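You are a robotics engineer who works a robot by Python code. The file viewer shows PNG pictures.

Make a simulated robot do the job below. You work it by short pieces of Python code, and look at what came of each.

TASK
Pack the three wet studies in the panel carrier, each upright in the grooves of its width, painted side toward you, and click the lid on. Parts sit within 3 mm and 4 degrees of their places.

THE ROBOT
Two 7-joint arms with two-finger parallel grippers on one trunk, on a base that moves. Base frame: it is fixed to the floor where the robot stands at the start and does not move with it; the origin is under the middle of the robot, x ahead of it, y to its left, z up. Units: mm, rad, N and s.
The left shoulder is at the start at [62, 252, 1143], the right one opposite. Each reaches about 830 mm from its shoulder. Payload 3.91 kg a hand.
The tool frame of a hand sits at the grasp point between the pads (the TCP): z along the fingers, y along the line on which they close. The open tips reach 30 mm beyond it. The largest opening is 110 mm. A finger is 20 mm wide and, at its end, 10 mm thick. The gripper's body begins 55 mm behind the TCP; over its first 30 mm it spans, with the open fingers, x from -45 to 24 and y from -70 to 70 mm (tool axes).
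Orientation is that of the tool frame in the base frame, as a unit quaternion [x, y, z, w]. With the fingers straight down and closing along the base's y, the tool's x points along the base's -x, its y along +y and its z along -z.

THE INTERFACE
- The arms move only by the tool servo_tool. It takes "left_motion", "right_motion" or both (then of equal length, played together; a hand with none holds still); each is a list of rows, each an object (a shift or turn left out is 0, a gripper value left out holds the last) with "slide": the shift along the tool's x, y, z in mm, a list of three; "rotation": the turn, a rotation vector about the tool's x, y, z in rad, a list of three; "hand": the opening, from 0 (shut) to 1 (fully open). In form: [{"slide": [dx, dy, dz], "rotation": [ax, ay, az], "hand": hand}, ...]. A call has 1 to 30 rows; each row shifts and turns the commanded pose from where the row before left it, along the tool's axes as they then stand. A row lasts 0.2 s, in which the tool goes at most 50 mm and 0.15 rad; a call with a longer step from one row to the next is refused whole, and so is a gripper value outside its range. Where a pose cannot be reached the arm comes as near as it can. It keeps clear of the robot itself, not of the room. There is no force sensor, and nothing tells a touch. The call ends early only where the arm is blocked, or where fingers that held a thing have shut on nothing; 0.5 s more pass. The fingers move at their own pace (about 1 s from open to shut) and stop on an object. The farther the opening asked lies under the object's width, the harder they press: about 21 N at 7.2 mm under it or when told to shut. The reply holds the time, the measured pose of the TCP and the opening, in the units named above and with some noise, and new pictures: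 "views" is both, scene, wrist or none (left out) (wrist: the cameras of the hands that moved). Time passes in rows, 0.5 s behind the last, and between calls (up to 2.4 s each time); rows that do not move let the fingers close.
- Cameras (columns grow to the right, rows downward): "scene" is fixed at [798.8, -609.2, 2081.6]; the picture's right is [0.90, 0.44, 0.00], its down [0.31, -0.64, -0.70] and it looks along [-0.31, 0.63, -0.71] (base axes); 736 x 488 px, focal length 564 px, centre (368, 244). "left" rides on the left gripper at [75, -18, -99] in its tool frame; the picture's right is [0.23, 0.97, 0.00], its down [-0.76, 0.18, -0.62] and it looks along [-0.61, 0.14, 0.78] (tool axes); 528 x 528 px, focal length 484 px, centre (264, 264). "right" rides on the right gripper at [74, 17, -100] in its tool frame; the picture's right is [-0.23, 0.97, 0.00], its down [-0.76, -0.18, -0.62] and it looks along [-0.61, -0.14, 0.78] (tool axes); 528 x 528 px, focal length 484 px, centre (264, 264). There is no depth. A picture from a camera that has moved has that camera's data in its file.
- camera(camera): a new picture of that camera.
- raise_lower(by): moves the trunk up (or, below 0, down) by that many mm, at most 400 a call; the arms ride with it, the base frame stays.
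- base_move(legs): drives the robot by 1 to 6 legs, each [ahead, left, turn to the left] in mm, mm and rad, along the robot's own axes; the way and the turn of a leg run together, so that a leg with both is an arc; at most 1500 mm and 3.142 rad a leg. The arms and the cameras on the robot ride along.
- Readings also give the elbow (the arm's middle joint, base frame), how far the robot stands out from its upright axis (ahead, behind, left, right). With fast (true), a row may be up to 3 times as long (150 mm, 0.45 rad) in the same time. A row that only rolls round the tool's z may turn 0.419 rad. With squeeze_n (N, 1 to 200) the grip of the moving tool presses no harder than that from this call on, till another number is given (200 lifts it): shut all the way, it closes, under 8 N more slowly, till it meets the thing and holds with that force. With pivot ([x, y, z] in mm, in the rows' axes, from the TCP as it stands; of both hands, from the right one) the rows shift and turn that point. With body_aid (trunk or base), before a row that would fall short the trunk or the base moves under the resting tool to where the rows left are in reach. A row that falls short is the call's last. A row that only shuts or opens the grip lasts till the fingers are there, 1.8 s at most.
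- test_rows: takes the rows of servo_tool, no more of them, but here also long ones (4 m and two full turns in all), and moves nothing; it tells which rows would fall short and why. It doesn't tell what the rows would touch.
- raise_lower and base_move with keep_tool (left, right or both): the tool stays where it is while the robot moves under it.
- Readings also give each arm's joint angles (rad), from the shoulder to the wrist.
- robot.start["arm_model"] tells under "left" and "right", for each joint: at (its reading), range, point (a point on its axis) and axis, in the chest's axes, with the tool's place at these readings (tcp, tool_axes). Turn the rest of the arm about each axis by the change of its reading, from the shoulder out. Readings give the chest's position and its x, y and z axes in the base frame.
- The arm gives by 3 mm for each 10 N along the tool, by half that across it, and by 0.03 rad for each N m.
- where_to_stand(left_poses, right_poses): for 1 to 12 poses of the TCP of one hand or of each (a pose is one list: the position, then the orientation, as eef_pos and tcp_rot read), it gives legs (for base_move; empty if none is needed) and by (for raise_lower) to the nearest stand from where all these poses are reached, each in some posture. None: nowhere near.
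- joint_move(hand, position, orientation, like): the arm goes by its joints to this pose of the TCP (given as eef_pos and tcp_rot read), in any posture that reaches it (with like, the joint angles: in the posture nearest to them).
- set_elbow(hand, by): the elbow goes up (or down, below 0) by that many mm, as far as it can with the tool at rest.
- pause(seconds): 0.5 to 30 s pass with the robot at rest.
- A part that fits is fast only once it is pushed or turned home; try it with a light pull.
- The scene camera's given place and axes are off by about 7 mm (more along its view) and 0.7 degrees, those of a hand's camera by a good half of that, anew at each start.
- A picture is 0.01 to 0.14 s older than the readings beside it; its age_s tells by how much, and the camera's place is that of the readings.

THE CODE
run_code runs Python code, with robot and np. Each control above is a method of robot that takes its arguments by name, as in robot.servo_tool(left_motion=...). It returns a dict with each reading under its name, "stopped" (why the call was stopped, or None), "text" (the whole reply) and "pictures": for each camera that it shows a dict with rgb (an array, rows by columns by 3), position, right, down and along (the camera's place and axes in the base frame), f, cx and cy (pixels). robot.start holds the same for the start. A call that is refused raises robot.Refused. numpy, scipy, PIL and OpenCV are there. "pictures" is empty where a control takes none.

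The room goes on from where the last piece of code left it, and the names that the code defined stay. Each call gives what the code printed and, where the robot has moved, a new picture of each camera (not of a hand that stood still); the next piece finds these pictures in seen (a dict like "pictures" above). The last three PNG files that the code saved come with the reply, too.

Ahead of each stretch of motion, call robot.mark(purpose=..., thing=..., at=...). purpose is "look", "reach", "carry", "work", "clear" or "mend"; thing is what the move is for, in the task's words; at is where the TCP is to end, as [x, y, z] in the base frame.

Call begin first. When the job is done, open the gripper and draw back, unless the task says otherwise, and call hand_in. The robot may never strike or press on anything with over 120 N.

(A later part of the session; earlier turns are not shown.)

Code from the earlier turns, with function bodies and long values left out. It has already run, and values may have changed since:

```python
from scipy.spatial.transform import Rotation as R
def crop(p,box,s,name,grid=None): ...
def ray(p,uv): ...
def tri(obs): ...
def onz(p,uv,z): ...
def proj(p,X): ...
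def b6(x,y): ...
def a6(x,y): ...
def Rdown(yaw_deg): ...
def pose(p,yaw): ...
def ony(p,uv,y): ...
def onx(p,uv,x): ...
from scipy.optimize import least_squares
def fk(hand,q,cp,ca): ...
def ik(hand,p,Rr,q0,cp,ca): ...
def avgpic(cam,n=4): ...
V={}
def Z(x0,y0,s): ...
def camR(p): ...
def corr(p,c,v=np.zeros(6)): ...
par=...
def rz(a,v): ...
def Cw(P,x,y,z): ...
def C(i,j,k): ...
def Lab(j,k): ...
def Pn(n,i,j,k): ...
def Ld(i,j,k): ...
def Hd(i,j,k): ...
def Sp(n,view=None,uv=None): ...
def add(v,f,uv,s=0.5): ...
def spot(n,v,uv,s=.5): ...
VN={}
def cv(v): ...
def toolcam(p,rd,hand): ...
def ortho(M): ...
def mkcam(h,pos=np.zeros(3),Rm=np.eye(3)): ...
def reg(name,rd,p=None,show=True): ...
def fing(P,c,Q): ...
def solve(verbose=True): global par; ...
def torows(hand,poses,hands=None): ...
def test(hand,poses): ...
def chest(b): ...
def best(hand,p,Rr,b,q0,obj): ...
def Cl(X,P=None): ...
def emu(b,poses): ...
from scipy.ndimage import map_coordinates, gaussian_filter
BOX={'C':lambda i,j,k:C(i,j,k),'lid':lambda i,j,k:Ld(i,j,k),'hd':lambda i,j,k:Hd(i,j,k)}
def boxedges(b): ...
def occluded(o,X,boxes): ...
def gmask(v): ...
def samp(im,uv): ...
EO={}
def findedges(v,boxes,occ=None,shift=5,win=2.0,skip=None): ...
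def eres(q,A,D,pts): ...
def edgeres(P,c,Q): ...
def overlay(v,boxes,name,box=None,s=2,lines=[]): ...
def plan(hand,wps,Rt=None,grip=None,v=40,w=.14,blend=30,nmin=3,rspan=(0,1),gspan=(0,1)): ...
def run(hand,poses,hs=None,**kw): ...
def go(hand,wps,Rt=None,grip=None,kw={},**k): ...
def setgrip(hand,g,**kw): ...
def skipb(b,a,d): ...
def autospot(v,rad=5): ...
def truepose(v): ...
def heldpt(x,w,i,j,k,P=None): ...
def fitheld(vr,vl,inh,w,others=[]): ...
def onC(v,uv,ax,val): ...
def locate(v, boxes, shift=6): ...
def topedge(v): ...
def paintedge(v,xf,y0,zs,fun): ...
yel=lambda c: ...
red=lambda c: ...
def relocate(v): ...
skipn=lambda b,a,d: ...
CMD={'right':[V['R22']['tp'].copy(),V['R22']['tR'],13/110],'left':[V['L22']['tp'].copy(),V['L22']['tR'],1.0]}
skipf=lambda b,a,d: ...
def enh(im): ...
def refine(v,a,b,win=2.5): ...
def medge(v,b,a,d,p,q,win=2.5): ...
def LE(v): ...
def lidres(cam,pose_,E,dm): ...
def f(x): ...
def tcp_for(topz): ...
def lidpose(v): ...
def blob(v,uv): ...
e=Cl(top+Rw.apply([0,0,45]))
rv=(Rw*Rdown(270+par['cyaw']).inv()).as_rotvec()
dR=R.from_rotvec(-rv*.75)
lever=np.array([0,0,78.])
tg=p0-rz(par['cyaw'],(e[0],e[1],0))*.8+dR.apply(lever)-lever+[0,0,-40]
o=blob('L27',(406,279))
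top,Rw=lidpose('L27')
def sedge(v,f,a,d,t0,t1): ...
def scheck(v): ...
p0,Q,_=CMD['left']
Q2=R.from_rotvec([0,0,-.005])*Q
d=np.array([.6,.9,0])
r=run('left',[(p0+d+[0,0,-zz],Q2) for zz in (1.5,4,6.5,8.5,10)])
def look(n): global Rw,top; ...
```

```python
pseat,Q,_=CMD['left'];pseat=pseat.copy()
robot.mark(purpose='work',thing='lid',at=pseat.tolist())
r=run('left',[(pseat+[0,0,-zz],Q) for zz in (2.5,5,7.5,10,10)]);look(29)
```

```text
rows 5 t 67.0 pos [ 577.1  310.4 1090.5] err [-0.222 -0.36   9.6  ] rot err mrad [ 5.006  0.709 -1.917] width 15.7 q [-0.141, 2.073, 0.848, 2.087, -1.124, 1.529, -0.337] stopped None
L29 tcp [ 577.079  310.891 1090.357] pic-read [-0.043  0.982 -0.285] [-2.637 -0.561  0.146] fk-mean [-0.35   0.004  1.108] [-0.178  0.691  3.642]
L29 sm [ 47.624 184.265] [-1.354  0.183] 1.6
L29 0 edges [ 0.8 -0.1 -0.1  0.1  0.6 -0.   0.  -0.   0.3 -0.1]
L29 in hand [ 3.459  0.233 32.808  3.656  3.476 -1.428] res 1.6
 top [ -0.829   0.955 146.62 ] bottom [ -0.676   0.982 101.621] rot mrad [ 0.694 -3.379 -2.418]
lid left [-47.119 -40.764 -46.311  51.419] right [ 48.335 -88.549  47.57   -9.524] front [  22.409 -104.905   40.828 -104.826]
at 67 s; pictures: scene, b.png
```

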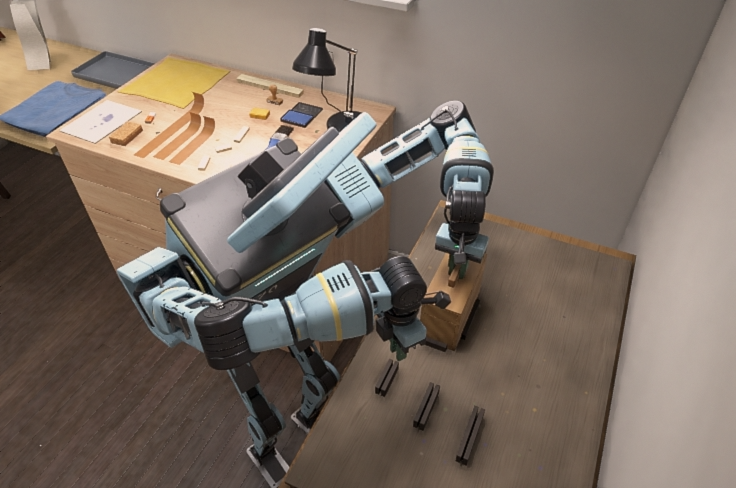

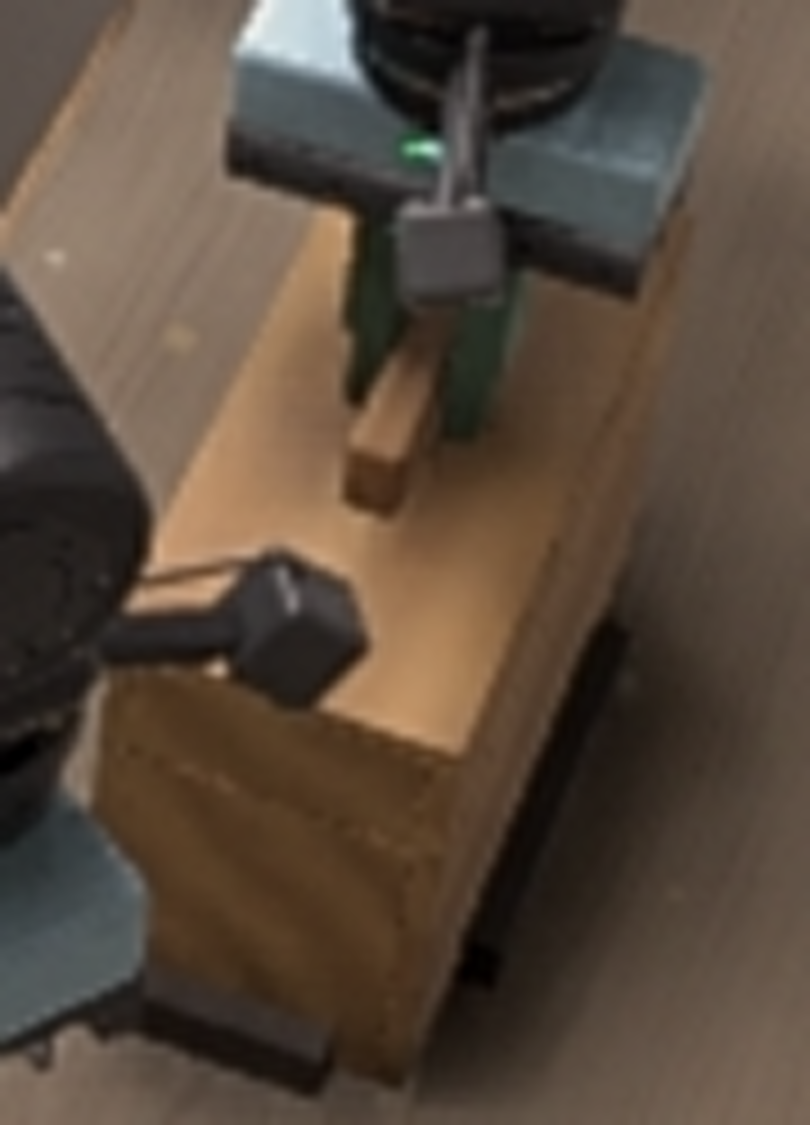

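```python
robot.mark(purpose='work',thing='lid',at=(pseat+[0,0,4]).tolist())
r=run('left',[(pseat+[0,0,zz],Q) for zz in (-6,-2,1.5,4)]);look(30)
def sub(v): return np.asarray(V[v]['rgb'],float)[295:355,410:480]
crop(np.clip(np.concatenate([sub('S28'),sub('S29'),sub('S30')],1)*1.6,0,255),(0,0,210,60),7,'a.png')
def shiftof(a,b,box):
    x0,y0,x1,y1=box;A=gaussian_filter(np.asarray(V[a]['rgb'],float),(.7,.7,0));B=gaussian_filter(np.asarray(V[b]['rgb'],float),(.7,.7,0));g=np.stack(np.meshgrid(np.arange(x0,x1)+.5,np.arange(y0,y1)+.5),-1)
    return least_squares(lambda x:(samp(B,g+x[:2]/2+.25)*x[2:5]-samp(A,g-x[:2]/2+.25)).ravel(),[0,0,1,1,1]).x[:2]
for v in ('S28','S29','S30'): print(v,'foot',shiftof('S27',v,(446,340,460,354)),'lid',shiftof('S28',v,(450,304,466,318)),'handle',shiftof('S28',v,(445,276,457,290)))
```

```text
rows 4 t 68.0 pos [ 578.3  310.5 1091.7] err [ 0.978 -0.26  -3.2  ] rot err mrad [3.504 7.762 0.913] width 15.7 q [-0.136, 2.075, 0.846, 2.084, -1.115, 1.532, -0.34] stopped None
L30 tcp [ 578.364  310.111 1091.697] pic-read [ 0.127 -0.777 -0.006] [-1.561 -1.952 -1.762] fk-mean [-0.921  1.875 -0.526] [0.412 1.911 1.283]
L30 sm [ 47.704 184.786] [-1.412  0.165] 1.6
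L30 0 edges [ 0.4 -0.1  0.6 -0.   0.2  0.3  0.5 -0.2 -0.3  0.2]
L30 in hand [ 3.448  0.229 32.811  3.526  3.427 -1.466] res 1.6
 top [  0.451   0.616 147.539] bottom [  0.31    0.617 102.539] rot mrad [-0.061  3.131 -1.216]
lid left [-45.437 -41.23  -44.926  50.996] right [ 50.039 -88.865  49.054  -9.824] front [  23.816 -105.237   42.24  -105.286]
S28 foot [-0.197  0.03 ] lid [0. 0.] handle [0. 0.]
S29 foot [-0.143  0.035] lid [-0.092  0.169] handle [0.004 0.186]
S30 foot [-0.057  0.243] lid [0.565 0.32 ] handle [0.66  0.229]
at 68 s; pictures: scene, b.png, a.png
```

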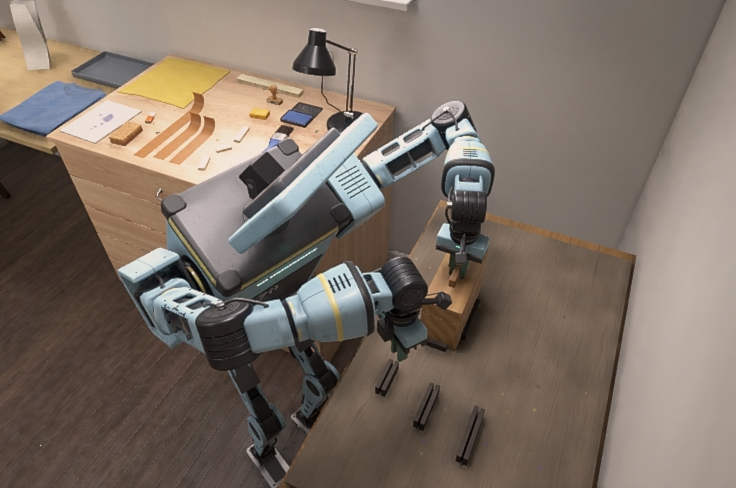

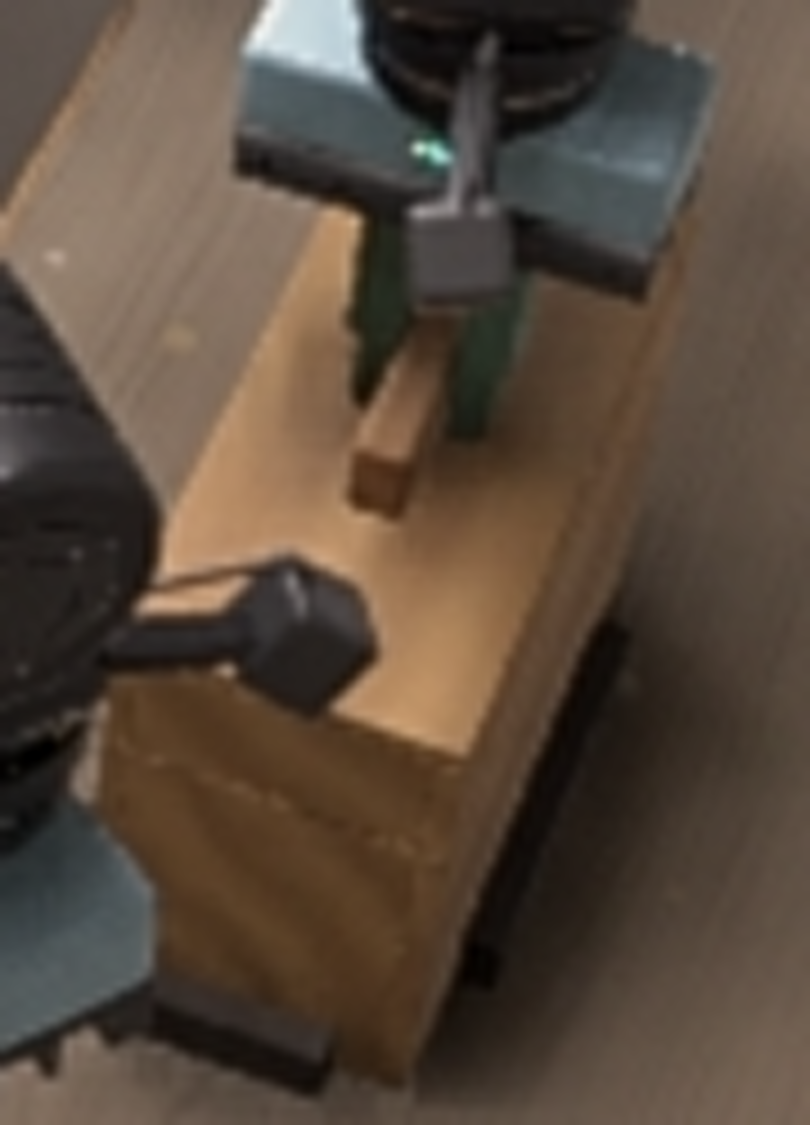

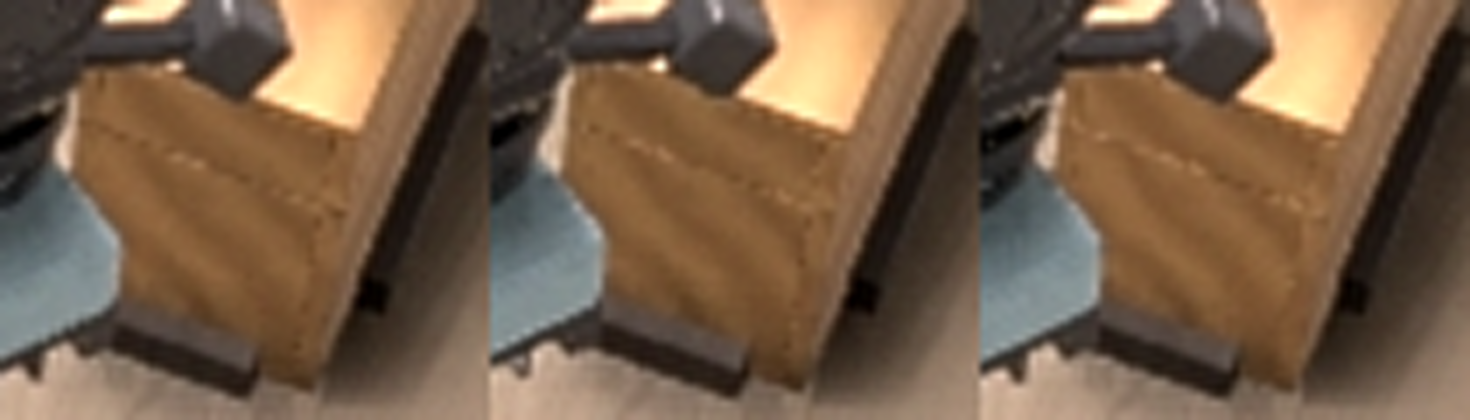

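```python
end=np.array([540,335,1215.])
robot.mark(purpose='clear',thing='lid',at=end.tolist())
r=run('left',[(pseat+[0,0,1.5],Q),(pseat+[0,0,-.5],Q),(pseat+[0,0,-.5],Q)],[0,0,40/110])
poses,hs=plan('left',[pseat+[0,0,60],end],grip=.8,v=30,gspan=(.2,1))
t=robot.test_rows(left_motion=torows('left',poses))['text'];print(t)
if t.startswith('every') and r['left_width']>30:
    r=run('left',poses,hs);reg('L31',r);V['S31']=robot.camera(camera='scene')['pictures']['scene'];VN['S31']=VN['S0']
    BOX['HL']=lambda i,j,k:(lambda P:Cw(P,i*48,j*105,P['cH']+k*44.5))
    scheck('S31');crop(V['S31'],(410,230,500,355),9,'b.png');overlay('L31',['HL'],'a.png')
```

```text
rows 3 t 69.1 pos [ 577.9  310.1 1091.3] err [ 0.578 -0.66   0.9  ] rot err mrad [ 5.04 -2.12  0.91] width 39.9 q [-0.134, 2.073, 0.843, 2.089, -1.124, 1.525, -0.337] stopped None
every row is in reach
rows 7 t 71.1 pos [ 540.4  333.4 1214.9] err [ 0.4 -1.6 -0.1] rot err mrad [2.142 3.502 0.911] width 88.8 q [0.101, 2.091, 0.953, 1.972, -0.892, 1.82, -0.358] stopped None
L31 tcp [ 540.353  333.575 1214.152] pic-read [-0.093  0.349 -1.497] [-0.548 -0.979  0.205] fk-mean [-2.304  0.913  0.258] [ 1.523 -0.114 -0.07 ]
lid left [-46.333 -41.808 -46.07   50.463] right [ 49.081 -89.358  49.361 -10.473] front [  23.515 -106.128   41.944 -106.253]
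at 71 s; pictures: scene, left, b.png, a.png
```

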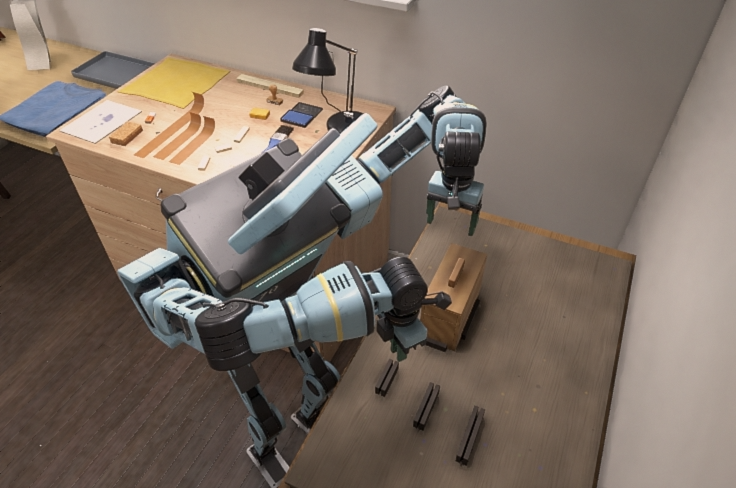

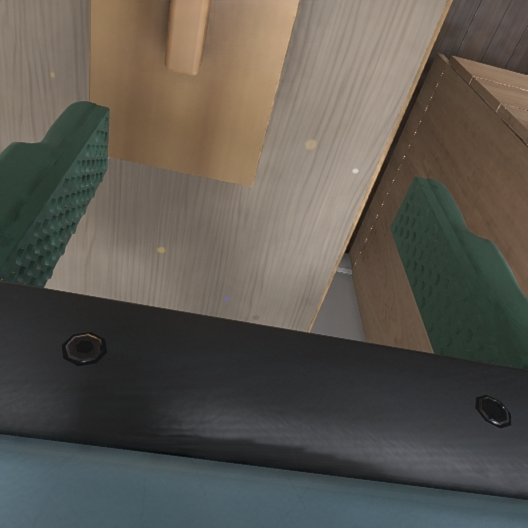

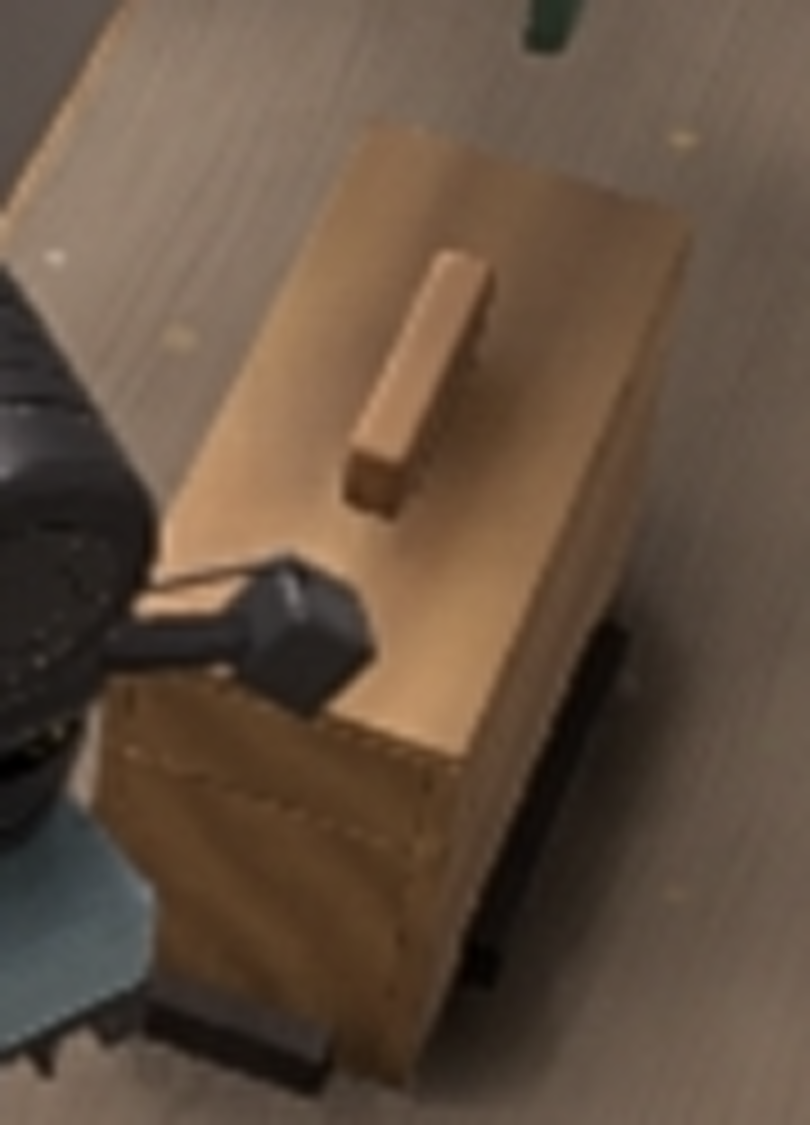

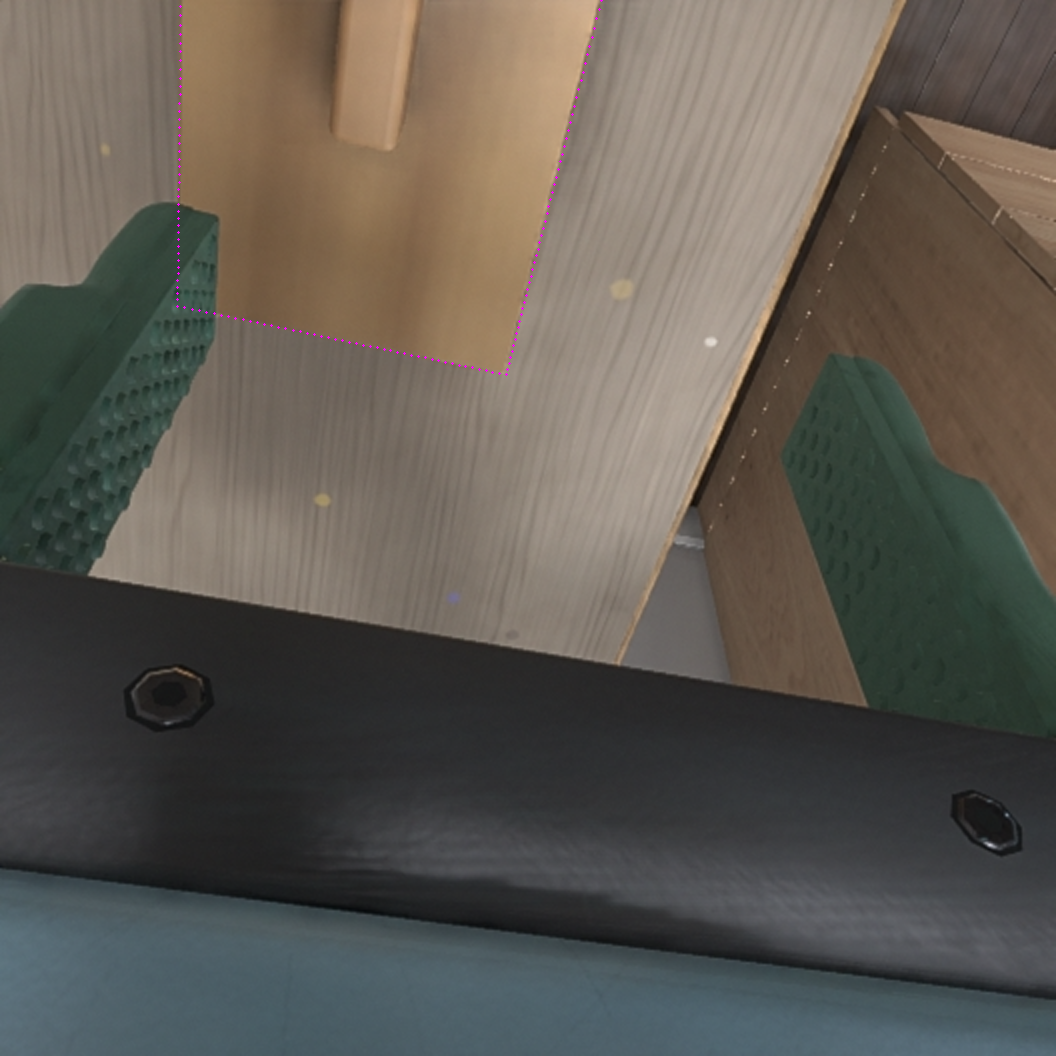

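Request:
hand_in()

```text
Handed in.
```

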